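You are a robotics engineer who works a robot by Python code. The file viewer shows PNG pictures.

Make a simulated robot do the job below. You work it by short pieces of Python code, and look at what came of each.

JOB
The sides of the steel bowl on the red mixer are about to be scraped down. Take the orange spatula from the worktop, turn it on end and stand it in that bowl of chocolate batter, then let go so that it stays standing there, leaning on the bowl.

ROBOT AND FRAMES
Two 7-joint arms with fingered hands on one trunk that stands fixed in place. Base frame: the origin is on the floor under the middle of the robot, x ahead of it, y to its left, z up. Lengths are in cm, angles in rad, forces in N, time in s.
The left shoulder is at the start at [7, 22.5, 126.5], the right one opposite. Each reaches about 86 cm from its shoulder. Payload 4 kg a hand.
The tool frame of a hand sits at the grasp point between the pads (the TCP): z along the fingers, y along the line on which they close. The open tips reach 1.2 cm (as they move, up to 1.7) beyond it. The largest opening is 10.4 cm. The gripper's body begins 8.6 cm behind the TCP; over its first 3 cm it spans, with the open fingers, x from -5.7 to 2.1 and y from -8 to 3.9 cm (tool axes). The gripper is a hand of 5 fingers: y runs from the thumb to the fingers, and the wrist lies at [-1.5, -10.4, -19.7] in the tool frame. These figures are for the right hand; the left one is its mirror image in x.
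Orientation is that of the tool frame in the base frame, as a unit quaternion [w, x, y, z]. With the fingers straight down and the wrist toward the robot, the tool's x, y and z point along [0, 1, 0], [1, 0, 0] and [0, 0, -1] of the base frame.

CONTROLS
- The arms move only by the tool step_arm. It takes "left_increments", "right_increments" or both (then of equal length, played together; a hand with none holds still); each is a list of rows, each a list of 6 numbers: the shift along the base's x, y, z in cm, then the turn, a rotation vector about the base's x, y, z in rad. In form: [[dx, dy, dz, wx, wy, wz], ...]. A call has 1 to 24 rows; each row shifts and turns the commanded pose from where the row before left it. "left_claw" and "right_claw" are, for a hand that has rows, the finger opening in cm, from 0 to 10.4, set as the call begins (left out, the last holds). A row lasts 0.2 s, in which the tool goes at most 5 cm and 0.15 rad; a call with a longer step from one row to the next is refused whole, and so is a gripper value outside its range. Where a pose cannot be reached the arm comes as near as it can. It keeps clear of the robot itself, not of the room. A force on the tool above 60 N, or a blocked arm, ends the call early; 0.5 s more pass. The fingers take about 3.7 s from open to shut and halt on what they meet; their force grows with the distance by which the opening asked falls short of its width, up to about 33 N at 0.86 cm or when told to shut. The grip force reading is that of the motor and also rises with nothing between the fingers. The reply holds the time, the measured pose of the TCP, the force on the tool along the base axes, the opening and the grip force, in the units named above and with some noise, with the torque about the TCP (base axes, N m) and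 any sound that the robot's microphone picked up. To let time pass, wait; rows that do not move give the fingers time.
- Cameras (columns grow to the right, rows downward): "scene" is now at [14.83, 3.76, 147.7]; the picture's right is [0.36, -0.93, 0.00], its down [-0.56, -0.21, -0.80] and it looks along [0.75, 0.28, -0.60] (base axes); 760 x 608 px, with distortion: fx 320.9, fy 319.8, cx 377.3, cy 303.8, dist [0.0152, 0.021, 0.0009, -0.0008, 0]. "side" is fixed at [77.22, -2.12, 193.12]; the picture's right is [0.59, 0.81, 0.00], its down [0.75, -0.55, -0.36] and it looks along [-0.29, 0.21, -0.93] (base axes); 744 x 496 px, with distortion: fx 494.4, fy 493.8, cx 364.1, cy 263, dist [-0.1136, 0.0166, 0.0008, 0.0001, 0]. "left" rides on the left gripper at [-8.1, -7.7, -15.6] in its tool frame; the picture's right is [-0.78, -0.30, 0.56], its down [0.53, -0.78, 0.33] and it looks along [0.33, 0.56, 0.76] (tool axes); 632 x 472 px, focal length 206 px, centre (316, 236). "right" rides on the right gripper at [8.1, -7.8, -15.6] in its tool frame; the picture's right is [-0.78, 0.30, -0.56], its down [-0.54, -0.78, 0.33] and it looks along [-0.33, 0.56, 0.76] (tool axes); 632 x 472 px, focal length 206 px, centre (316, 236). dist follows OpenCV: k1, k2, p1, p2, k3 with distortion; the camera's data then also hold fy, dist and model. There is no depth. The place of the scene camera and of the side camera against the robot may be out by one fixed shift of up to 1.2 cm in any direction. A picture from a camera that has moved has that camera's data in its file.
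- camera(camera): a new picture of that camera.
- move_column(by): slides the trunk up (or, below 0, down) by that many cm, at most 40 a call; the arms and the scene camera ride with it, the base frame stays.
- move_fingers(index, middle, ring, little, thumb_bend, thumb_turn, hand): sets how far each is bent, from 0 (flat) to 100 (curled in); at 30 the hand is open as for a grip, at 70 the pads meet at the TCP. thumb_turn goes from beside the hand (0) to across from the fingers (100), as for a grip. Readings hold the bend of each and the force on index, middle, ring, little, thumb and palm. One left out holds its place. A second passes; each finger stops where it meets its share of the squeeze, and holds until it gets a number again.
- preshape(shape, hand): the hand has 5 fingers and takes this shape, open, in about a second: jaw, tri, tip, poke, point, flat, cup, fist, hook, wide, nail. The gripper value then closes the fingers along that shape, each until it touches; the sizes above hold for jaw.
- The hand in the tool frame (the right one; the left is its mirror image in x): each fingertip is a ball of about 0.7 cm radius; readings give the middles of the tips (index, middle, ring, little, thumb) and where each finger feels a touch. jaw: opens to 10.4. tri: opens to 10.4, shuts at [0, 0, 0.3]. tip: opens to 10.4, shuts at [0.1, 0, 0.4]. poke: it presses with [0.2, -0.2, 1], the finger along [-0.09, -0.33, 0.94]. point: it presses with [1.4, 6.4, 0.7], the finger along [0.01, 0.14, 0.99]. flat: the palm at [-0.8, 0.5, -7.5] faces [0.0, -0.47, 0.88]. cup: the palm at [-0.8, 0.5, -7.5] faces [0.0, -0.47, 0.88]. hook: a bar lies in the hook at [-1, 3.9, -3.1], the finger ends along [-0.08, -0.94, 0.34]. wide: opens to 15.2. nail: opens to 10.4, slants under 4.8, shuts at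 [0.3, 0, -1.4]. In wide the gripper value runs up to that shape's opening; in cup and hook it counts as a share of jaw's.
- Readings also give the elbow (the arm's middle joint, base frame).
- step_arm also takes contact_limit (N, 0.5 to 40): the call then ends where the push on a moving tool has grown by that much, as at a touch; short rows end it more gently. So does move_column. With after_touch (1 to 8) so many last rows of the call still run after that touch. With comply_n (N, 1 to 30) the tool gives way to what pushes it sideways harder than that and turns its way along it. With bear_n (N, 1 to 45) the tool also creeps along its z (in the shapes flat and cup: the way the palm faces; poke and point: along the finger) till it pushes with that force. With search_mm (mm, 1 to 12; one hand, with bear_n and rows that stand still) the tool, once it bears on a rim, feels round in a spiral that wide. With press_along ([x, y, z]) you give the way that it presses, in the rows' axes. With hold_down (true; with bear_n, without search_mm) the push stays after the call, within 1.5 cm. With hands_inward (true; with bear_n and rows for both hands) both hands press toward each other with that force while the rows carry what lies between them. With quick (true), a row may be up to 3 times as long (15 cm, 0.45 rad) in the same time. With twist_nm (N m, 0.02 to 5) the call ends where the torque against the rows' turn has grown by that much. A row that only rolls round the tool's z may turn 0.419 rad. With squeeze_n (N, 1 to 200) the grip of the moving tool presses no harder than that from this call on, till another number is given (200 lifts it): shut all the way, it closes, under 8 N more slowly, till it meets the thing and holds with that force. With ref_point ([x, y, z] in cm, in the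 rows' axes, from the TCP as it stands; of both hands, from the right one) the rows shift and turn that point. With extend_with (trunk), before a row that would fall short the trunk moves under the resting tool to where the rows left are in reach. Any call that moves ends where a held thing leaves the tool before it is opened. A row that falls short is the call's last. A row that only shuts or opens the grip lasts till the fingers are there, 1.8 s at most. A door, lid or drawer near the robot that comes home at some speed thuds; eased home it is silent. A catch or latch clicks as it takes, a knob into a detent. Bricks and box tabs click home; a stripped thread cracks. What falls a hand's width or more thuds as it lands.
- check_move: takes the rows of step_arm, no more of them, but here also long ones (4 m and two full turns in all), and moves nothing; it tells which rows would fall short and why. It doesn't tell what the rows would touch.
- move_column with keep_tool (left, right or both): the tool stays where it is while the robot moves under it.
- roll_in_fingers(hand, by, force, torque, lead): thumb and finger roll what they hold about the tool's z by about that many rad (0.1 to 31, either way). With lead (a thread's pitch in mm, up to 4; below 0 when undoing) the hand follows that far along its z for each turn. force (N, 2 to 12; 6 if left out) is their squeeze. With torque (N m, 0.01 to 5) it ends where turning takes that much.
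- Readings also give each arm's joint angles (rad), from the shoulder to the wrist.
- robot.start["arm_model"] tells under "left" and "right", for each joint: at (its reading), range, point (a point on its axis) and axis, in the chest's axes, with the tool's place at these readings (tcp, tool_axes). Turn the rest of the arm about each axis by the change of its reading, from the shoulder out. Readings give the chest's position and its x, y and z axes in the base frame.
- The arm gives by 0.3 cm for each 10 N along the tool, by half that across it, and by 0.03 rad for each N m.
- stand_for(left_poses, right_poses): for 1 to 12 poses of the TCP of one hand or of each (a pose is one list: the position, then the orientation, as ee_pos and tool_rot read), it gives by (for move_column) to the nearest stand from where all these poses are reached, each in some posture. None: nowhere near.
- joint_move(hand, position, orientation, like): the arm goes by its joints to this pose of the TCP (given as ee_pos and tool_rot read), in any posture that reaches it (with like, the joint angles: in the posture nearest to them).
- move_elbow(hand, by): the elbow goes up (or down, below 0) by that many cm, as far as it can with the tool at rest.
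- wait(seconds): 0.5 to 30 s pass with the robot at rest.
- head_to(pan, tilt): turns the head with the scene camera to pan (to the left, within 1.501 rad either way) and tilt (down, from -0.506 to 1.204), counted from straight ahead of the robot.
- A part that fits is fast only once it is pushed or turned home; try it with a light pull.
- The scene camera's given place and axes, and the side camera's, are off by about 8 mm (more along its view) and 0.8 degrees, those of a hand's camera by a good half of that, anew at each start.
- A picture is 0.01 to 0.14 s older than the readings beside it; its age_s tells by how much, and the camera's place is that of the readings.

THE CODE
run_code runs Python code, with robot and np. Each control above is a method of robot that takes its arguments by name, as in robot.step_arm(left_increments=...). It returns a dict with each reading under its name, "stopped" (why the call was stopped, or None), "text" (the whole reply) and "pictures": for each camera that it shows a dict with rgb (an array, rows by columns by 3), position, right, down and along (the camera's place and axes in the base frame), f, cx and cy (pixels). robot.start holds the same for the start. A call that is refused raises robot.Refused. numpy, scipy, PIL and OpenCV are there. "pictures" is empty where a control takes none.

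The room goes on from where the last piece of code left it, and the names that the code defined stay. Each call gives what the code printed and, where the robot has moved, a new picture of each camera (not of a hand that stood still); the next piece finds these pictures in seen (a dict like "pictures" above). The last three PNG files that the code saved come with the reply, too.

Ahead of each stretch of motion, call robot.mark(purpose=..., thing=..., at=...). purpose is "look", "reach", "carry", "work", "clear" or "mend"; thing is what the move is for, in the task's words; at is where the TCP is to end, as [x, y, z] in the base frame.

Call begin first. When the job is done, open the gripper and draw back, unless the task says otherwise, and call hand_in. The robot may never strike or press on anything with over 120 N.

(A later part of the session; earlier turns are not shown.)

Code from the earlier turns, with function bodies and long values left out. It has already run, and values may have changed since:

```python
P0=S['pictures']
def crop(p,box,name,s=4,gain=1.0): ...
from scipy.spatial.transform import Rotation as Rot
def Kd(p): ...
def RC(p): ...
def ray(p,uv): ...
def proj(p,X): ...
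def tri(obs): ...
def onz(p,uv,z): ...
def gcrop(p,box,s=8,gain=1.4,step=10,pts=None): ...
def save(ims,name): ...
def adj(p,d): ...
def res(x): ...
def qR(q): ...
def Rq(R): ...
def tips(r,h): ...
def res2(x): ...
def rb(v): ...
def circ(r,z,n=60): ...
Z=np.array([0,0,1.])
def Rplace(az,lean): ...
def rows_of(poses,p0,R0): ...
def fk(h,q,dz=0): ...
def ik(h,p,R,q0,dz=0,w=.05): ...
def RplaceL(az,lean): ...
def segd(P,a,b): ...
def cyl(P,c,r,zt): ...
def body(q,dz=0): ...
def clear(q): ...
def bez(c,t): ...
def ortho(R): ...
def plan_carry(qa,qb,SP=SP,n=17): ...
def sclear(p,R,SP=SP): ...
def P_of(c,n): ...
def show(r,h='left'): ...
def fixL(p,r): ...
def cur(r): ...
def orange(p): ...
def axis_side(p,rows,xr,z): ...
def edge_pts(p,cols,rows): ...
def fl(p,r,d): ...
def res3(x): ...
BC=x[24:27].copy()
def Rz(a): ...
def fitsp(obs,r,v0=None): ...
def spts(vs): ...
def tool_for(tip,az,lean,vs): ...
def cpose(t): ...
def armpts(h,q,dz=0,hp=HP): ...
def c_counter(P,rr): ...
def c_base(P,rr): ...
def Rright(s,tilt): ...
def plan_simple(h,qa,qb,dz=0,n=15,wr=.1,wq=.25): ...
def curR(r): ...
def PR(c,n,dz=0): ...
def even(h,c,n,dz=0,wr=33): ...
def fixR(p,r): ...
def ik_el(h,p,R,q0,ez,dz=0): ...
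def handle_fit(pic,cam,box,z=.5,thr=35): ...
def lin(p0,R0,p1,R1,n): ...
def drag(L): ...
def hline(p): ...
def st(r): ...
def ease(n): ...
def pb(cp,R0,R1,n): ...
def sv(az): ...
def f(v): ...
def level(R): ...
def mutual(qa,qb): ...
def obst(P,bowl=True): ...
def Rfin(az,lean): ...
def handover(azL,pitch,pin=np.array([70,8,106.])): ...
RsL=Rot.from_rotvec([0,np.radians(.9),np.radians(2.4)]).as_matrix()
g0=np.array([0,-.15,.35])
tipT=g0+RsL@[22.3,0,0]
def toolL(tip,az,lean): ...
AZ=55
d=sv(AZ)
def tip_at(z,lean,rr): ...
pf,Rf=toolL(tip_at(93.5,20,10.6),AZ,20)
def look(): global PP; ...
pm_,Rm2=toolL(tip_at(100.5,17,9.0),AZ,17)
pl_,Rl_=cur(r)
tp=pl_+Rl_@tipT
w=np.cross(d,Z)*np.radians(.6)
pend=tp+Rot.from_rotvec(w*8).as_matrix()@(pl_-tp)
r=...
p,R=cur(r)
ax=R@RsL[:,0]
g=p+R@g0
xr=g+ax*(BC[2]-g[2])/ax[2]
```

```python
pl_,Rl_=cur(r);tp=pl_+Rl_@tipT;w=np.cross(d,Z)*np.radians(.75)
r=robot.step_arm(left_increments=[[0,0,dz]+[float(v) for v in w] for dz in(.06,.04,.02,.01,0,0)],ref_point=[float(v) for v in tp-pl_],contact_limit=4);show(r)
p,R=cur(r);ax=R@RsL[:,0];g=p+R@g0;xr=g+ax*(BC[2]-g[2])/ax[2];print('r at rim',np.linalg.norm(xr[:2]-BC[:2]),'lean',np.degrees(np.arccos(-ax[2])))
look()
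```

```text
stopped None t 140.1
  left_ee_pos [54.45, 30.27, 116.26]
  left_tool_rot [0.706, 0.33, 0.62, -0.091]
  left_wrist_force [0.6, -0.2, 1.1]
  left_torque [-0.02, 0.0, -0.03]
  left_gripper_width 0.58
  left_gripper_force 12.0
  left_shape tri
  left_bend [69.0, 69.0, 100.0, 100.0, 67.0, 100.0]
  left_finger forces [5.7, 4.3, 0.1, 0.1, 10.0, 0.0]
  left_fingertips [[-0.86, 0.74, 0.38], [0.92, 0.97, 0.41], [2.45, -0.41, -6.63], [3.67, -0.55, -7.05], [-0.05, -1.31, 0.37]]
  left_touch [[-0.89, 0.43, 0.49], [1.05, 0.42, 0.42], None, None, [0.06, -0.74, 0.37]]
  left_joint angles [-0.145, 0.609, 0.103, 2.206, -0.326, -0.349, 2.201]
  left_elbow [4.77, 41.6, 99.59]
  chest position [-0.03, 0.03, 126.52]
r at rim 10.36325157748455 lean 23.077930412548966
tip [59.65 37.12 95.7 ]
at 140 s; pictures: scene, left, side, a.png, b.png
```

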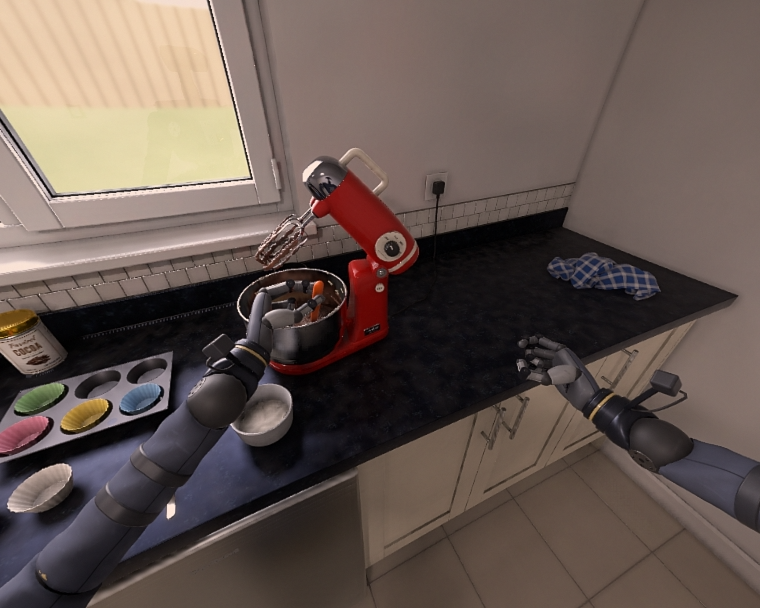

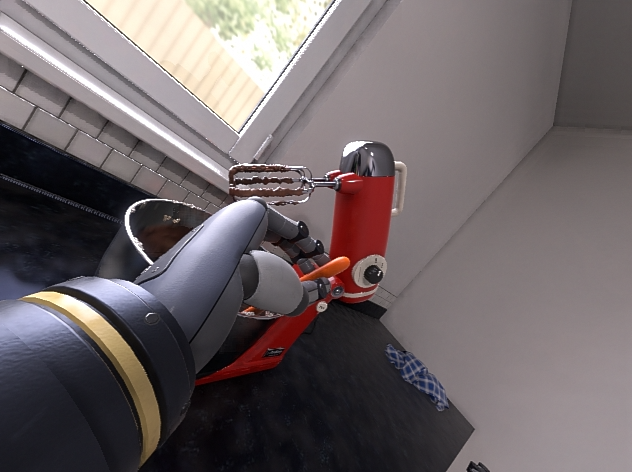

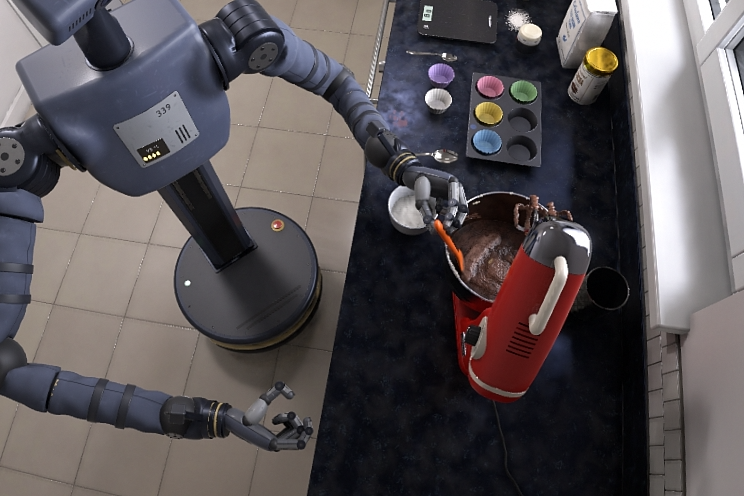

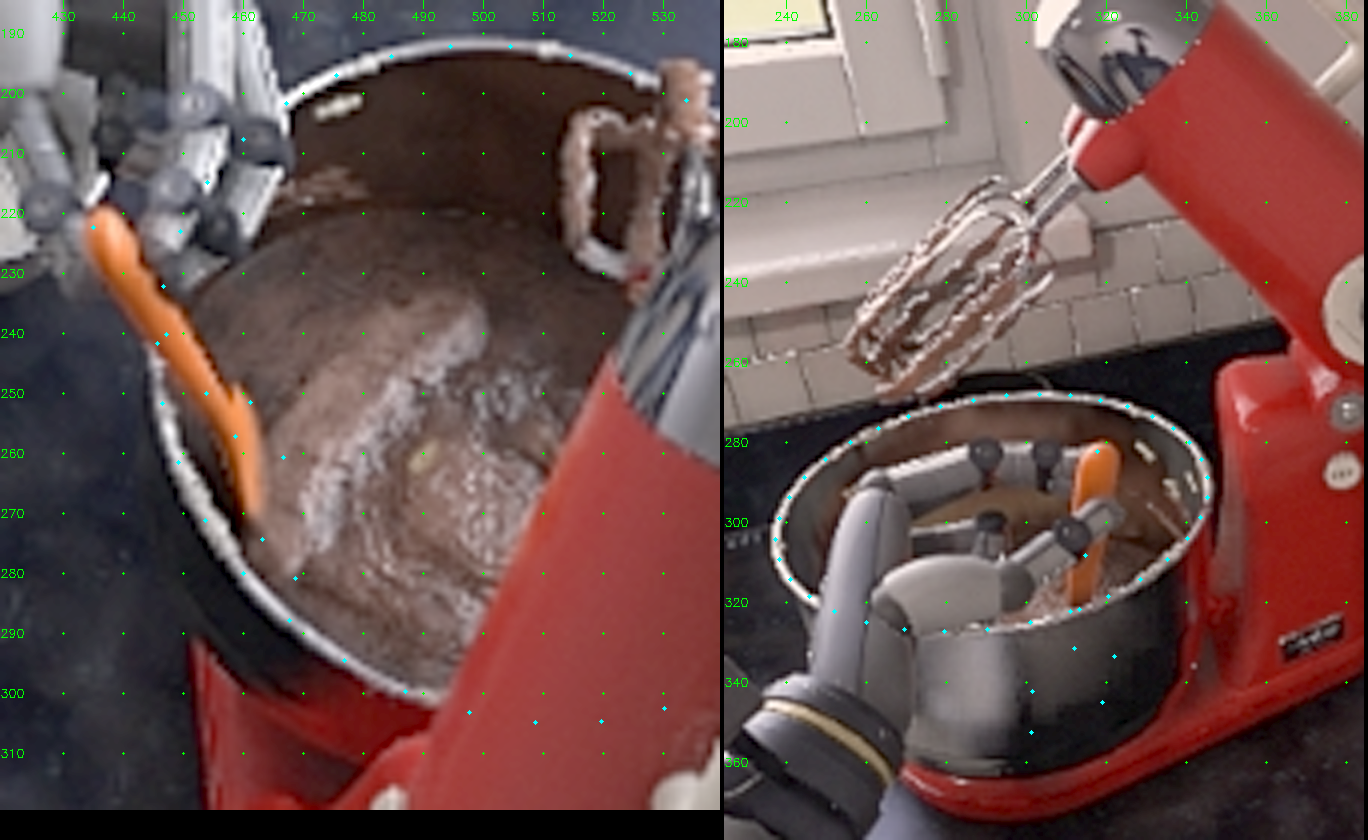

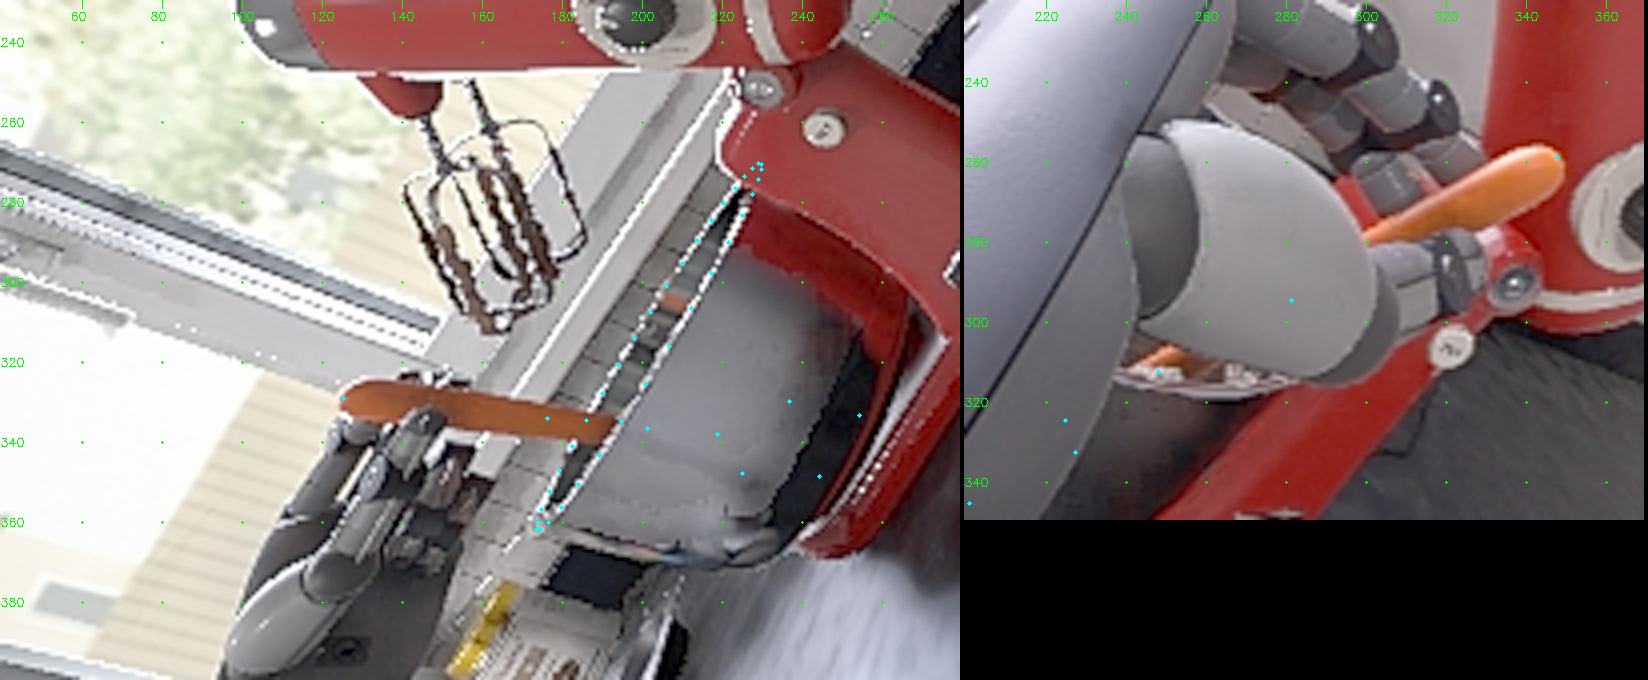

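```python
pl_,Rl_=cur(r);pout=pl_-9*Rl_[:,2]-5*d+[0,0,5]
robot.mark(purpose='clear',thing='orange spatula',at=[float(v) for v in pout])
r=robot.step_arm(left_increments=[[0]*6],left_claw=4.6);show(r);look()
```

```text
stopped None t 141.9
  left_ee_pos [54.34, 30.28, 116.23]
  left_tool_rot [0.707, 0.33, 0.619, -0.09]
  left_wrist_force [-0.1, -0.3, -0.1]
  left_mean force [0.16, -0.02, 0.04]
  left_torque [0.02, -0.01, -0.01]
  left_gripper_width 4.47
  left_gripper_force 0.1
  left_shape tri
  left_bend [52.0, 53.0, 95.0, 97.0, 54.0, 100.0]
  left_finger forces [0.1, 0.0, 0.0, 0.0, 0.0, 0.0]
  left_fingertips [[-0.84, 3.01, 0.41], [0.9, 3.02, 0.33], [2.56, -0.7, -5.63], [3.64, -0.76, -6.38], [0.12, -3.06, 0.41]]
  left_joint angles [-0.145, 0.606, 0.101, 2.206, -0.33, -0.346, 2.199]
  left_elbow [5.1, 41.44, 99.47]
  chest position [-0.01, 0.05, 126.53]
tip [59.6  37.15 95.69]
at 142 s; pictures: scene, left, side, a.png, b.png
```

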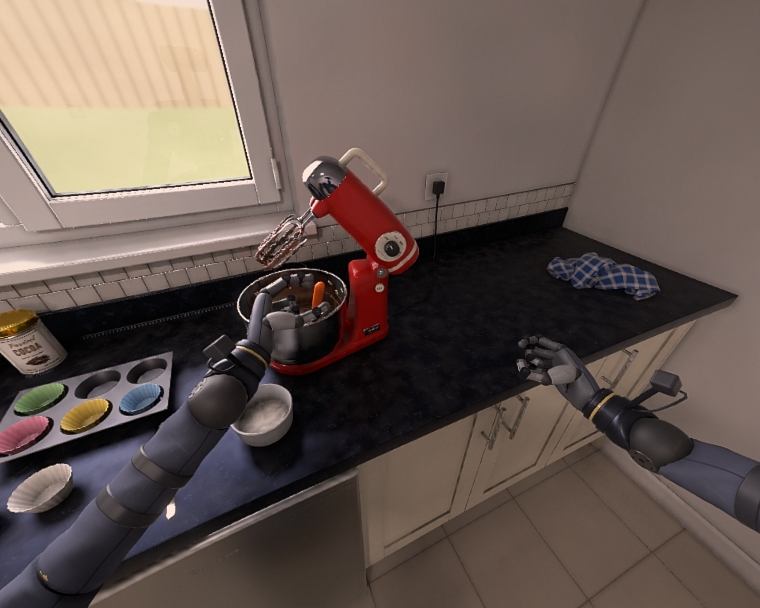

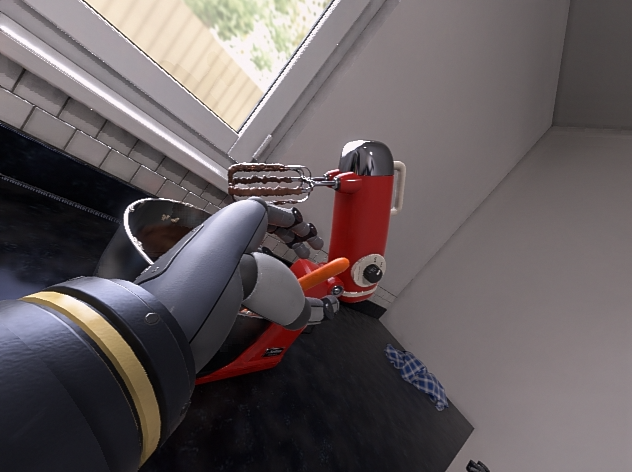

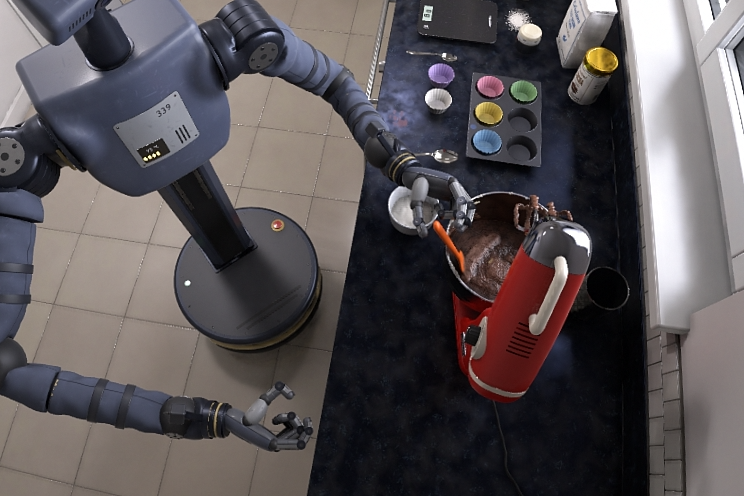

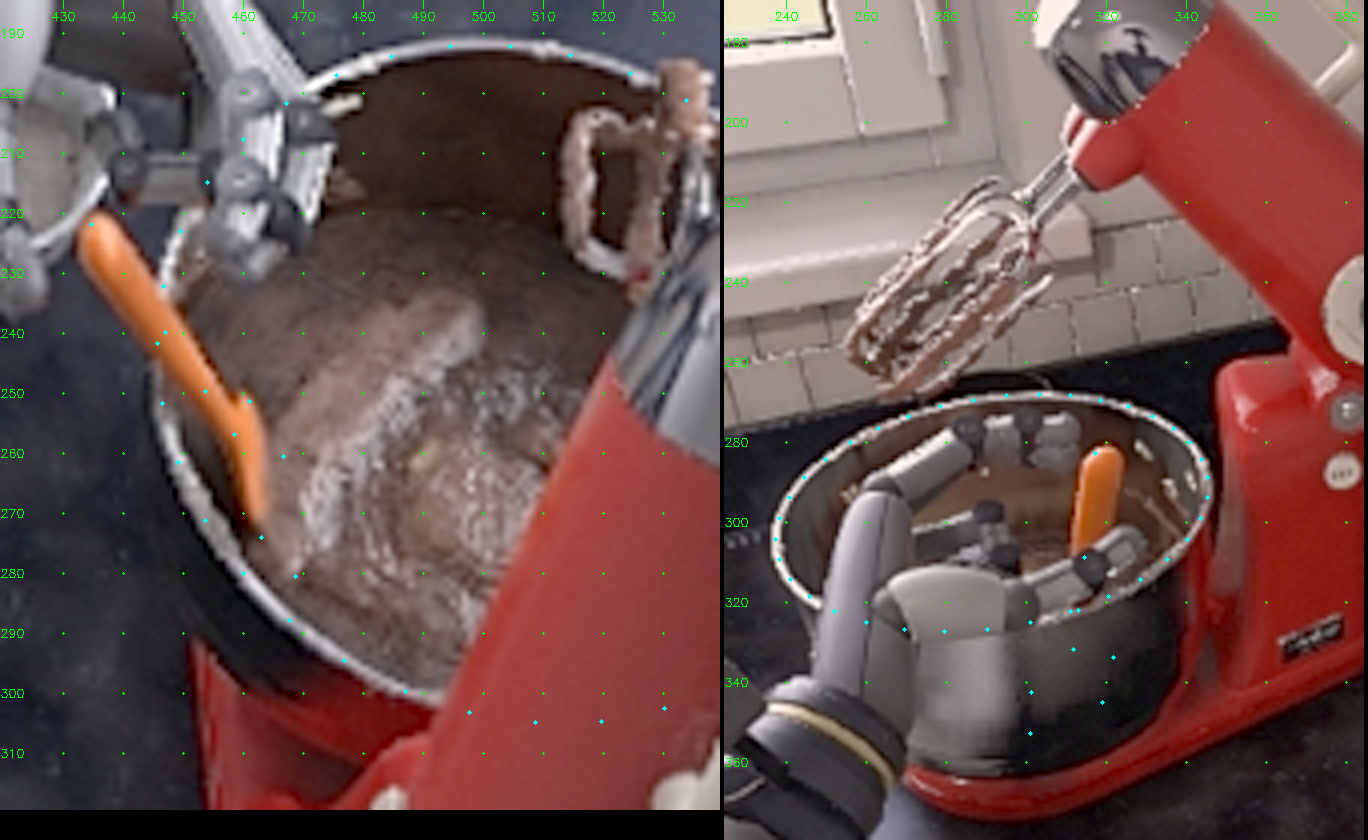

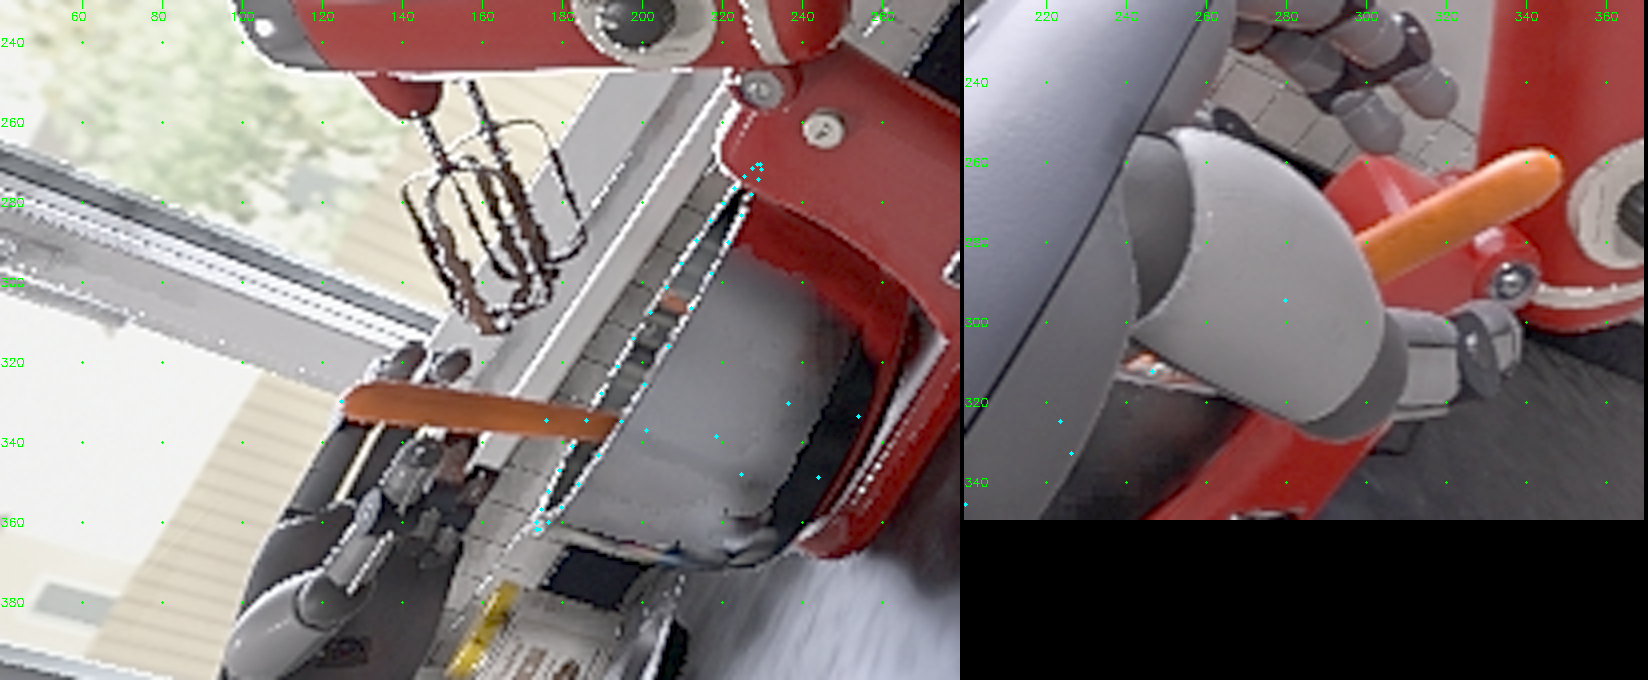

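```python
pl_,Rl_=cur(r);zl=Rl_[:,2];ul=-Rl_[:,0]
pout=pl_-15*zl+[0,0,5]
poses=pb([pl_,pl_-5*zl+1.5*ul,pl_-10*zl+[0,0,4],pout],Rl_,Rz(-8)@Rl_,9)
q=np.array(r['left_joint angles'])
for p,R in poses:q,er=ik('left',p,R,q);print(q,clear(q))
rows=rows_of(poses,pl_,Rl_);c=robot.check_move(left_increments=rows);print(c['text'])
if 'every row' in c['text']:
    robot.mark(purpose='clear',thing='orange spatula',at=[float(v) for v in pout])
    r=robot.step_arm(left_increments=rows,left_claw=7);show(r)
    A={c:robot.camera(camera=c)['pictures'][c] for c in('side','scene')}
    r=robot.wait(seconds=2)
    Bq={c:robot.camera(camera=c)['pictures'][c] for c in('side','scene')}
    save([gcrop(A['side'],(410,185,530,320),5,gain=1.5),gcrop(Bq['side'],(410,185,530,320),5,gain=1.5),gcrop(Bq['scene'],(225,240,365,380),4,gain=1.5,step=20)],'a.png')
    save([gcrop(P0['side'],(370,0,640,410),2,step=100),gcrop(Bq['side'],(370,0,640,410),2,step=100)],'b.png')
```

```text
[-0.18  0.62  0.13  2.22 -0.32 -0.33  2.21] ('bowl', np.float64(3.3))
[-0.23  0.65  0.18  2.25 -0.29 -0.31  2.23] ('bowl', np.float64(3.8))
[-0.31  0.69  0.26  2.28 -0.25 -0.28  2.25] ('bowl', np.float64(4.8))
[-0.42  0.73  0.37  2.3  -0.2  -0.23  2.29] ('beat', np.float64(5.9))
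[-0.53  0.76  0.5   2.32 -0.15 -0.16  2.32] ('beat', np.float64(6.6))
[-0.65  0.77  0.62  2.33 -0.1  -0.09  2.36] ('beat', np.float64(7.7))
[-0.75  0.77  0.73  2.33 -0.07 -0.02  2.39] ('beat', np.float64(8.8))
[-0.82  0.77  0.79  2.32 -0.05  0.04  2.41] ('beat', np.float64(9.6))
[-0.85  0.76  0.83  2.32 -0.04  0.07  2.42] ('beat', np.float64(10.1))
every row is in reach
left fingertips at the last pose, as now bent (base frame): [[44.2, 40.5, 122.9], [44.6, 40.9, 121.2], [38.3, 42.9, 118.3], [38.0, 43.6, 117.2], [40.5, 36.5, 119.9]]
stopped None t 144.0
  left_ee_pos [42.22, 39.04, 120.95]
  left_tool_rot [0.697, 0.374, 0.596, -0.138]
  left_wrist_force [0.0, 1.2, -0.1]
  left_torque [-0.02, -0.03, -0.01]
  left_gripper_width 7.27
  left_gripper_force 0.0
  left_shape tri
  left_bend [43.0, 43.0, 95.0, 97.0, 41.0, 99.0]
  left_finger forces [0.0, 0.0, 0.0, 0.1, 0.0, 0.0]
  left_fingertips [[-0.8, 4.29, 0.39], [0.76, 4.23, 0.5], [2.52, -0.7, -5.48], [3.74, -0.76, -6.17], [-0.02, -4.25, 0.31]]
  left_joint angles [-0.852, 0.775, 0.829, 2.313, 0.01, 0.061, 2.365]
  left_elbow [-8.96, 46.75, 110.63]
  chest position [-0.04, 0.06, 126.53]
at 146 s; pictures: scene, left, side, a.png, b.png
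```

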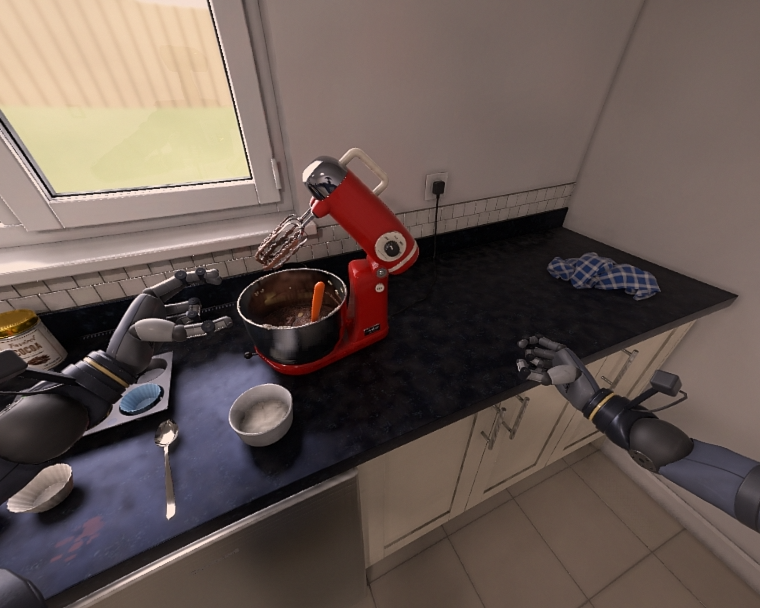

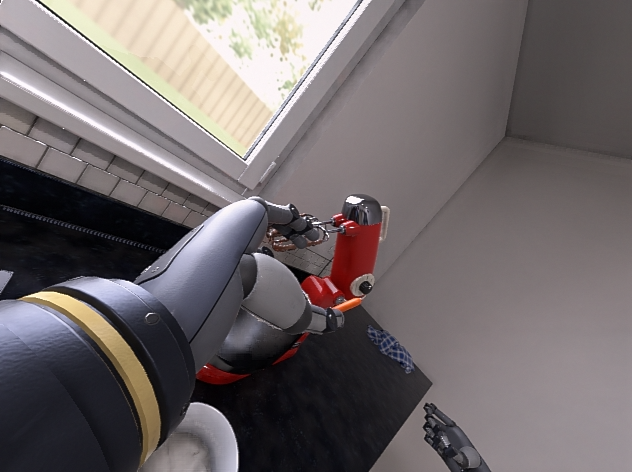

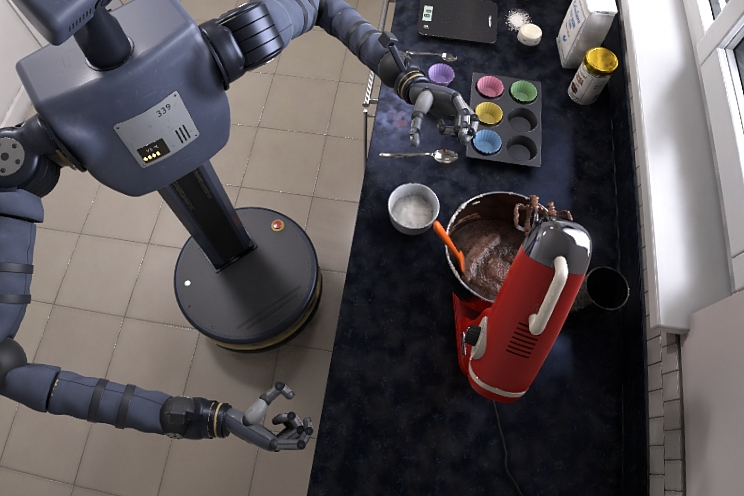

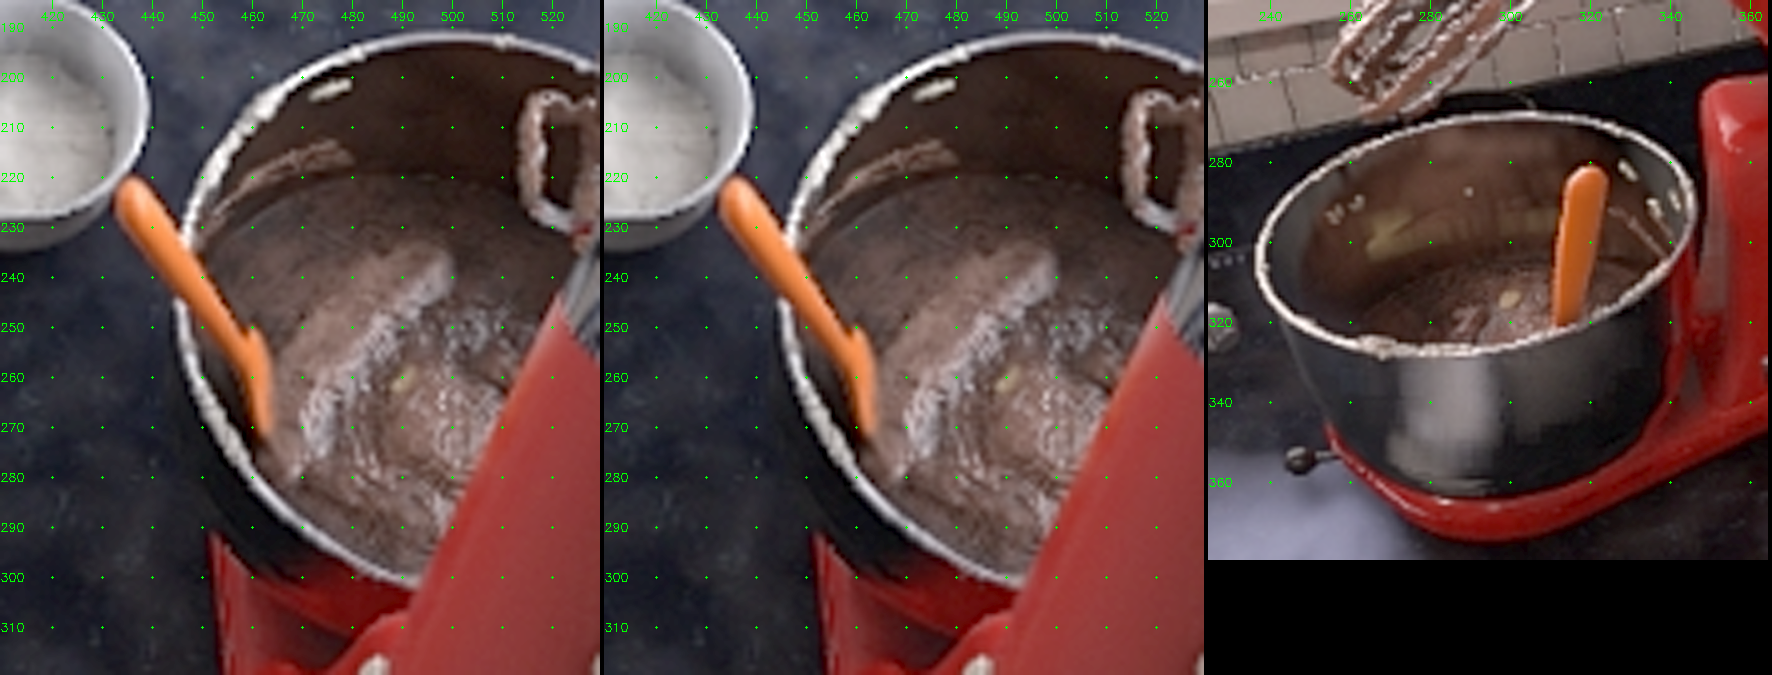

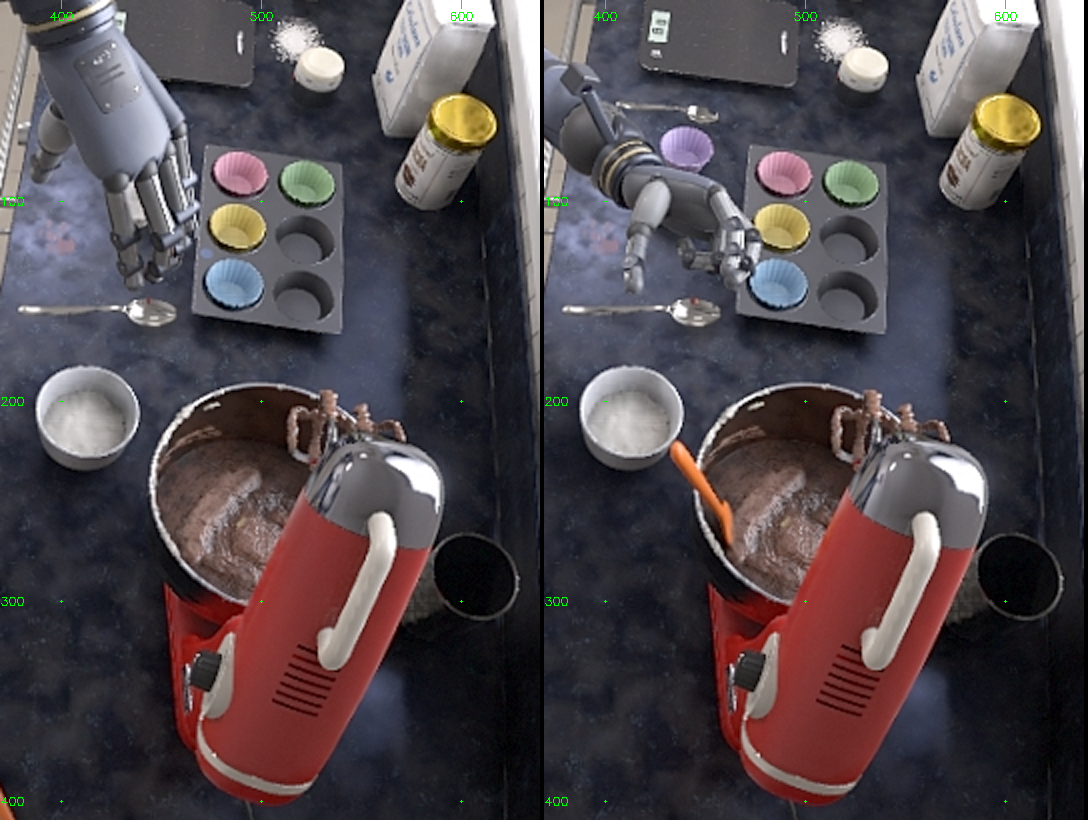

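Request:
hand_in()

```text
Handed in.
```

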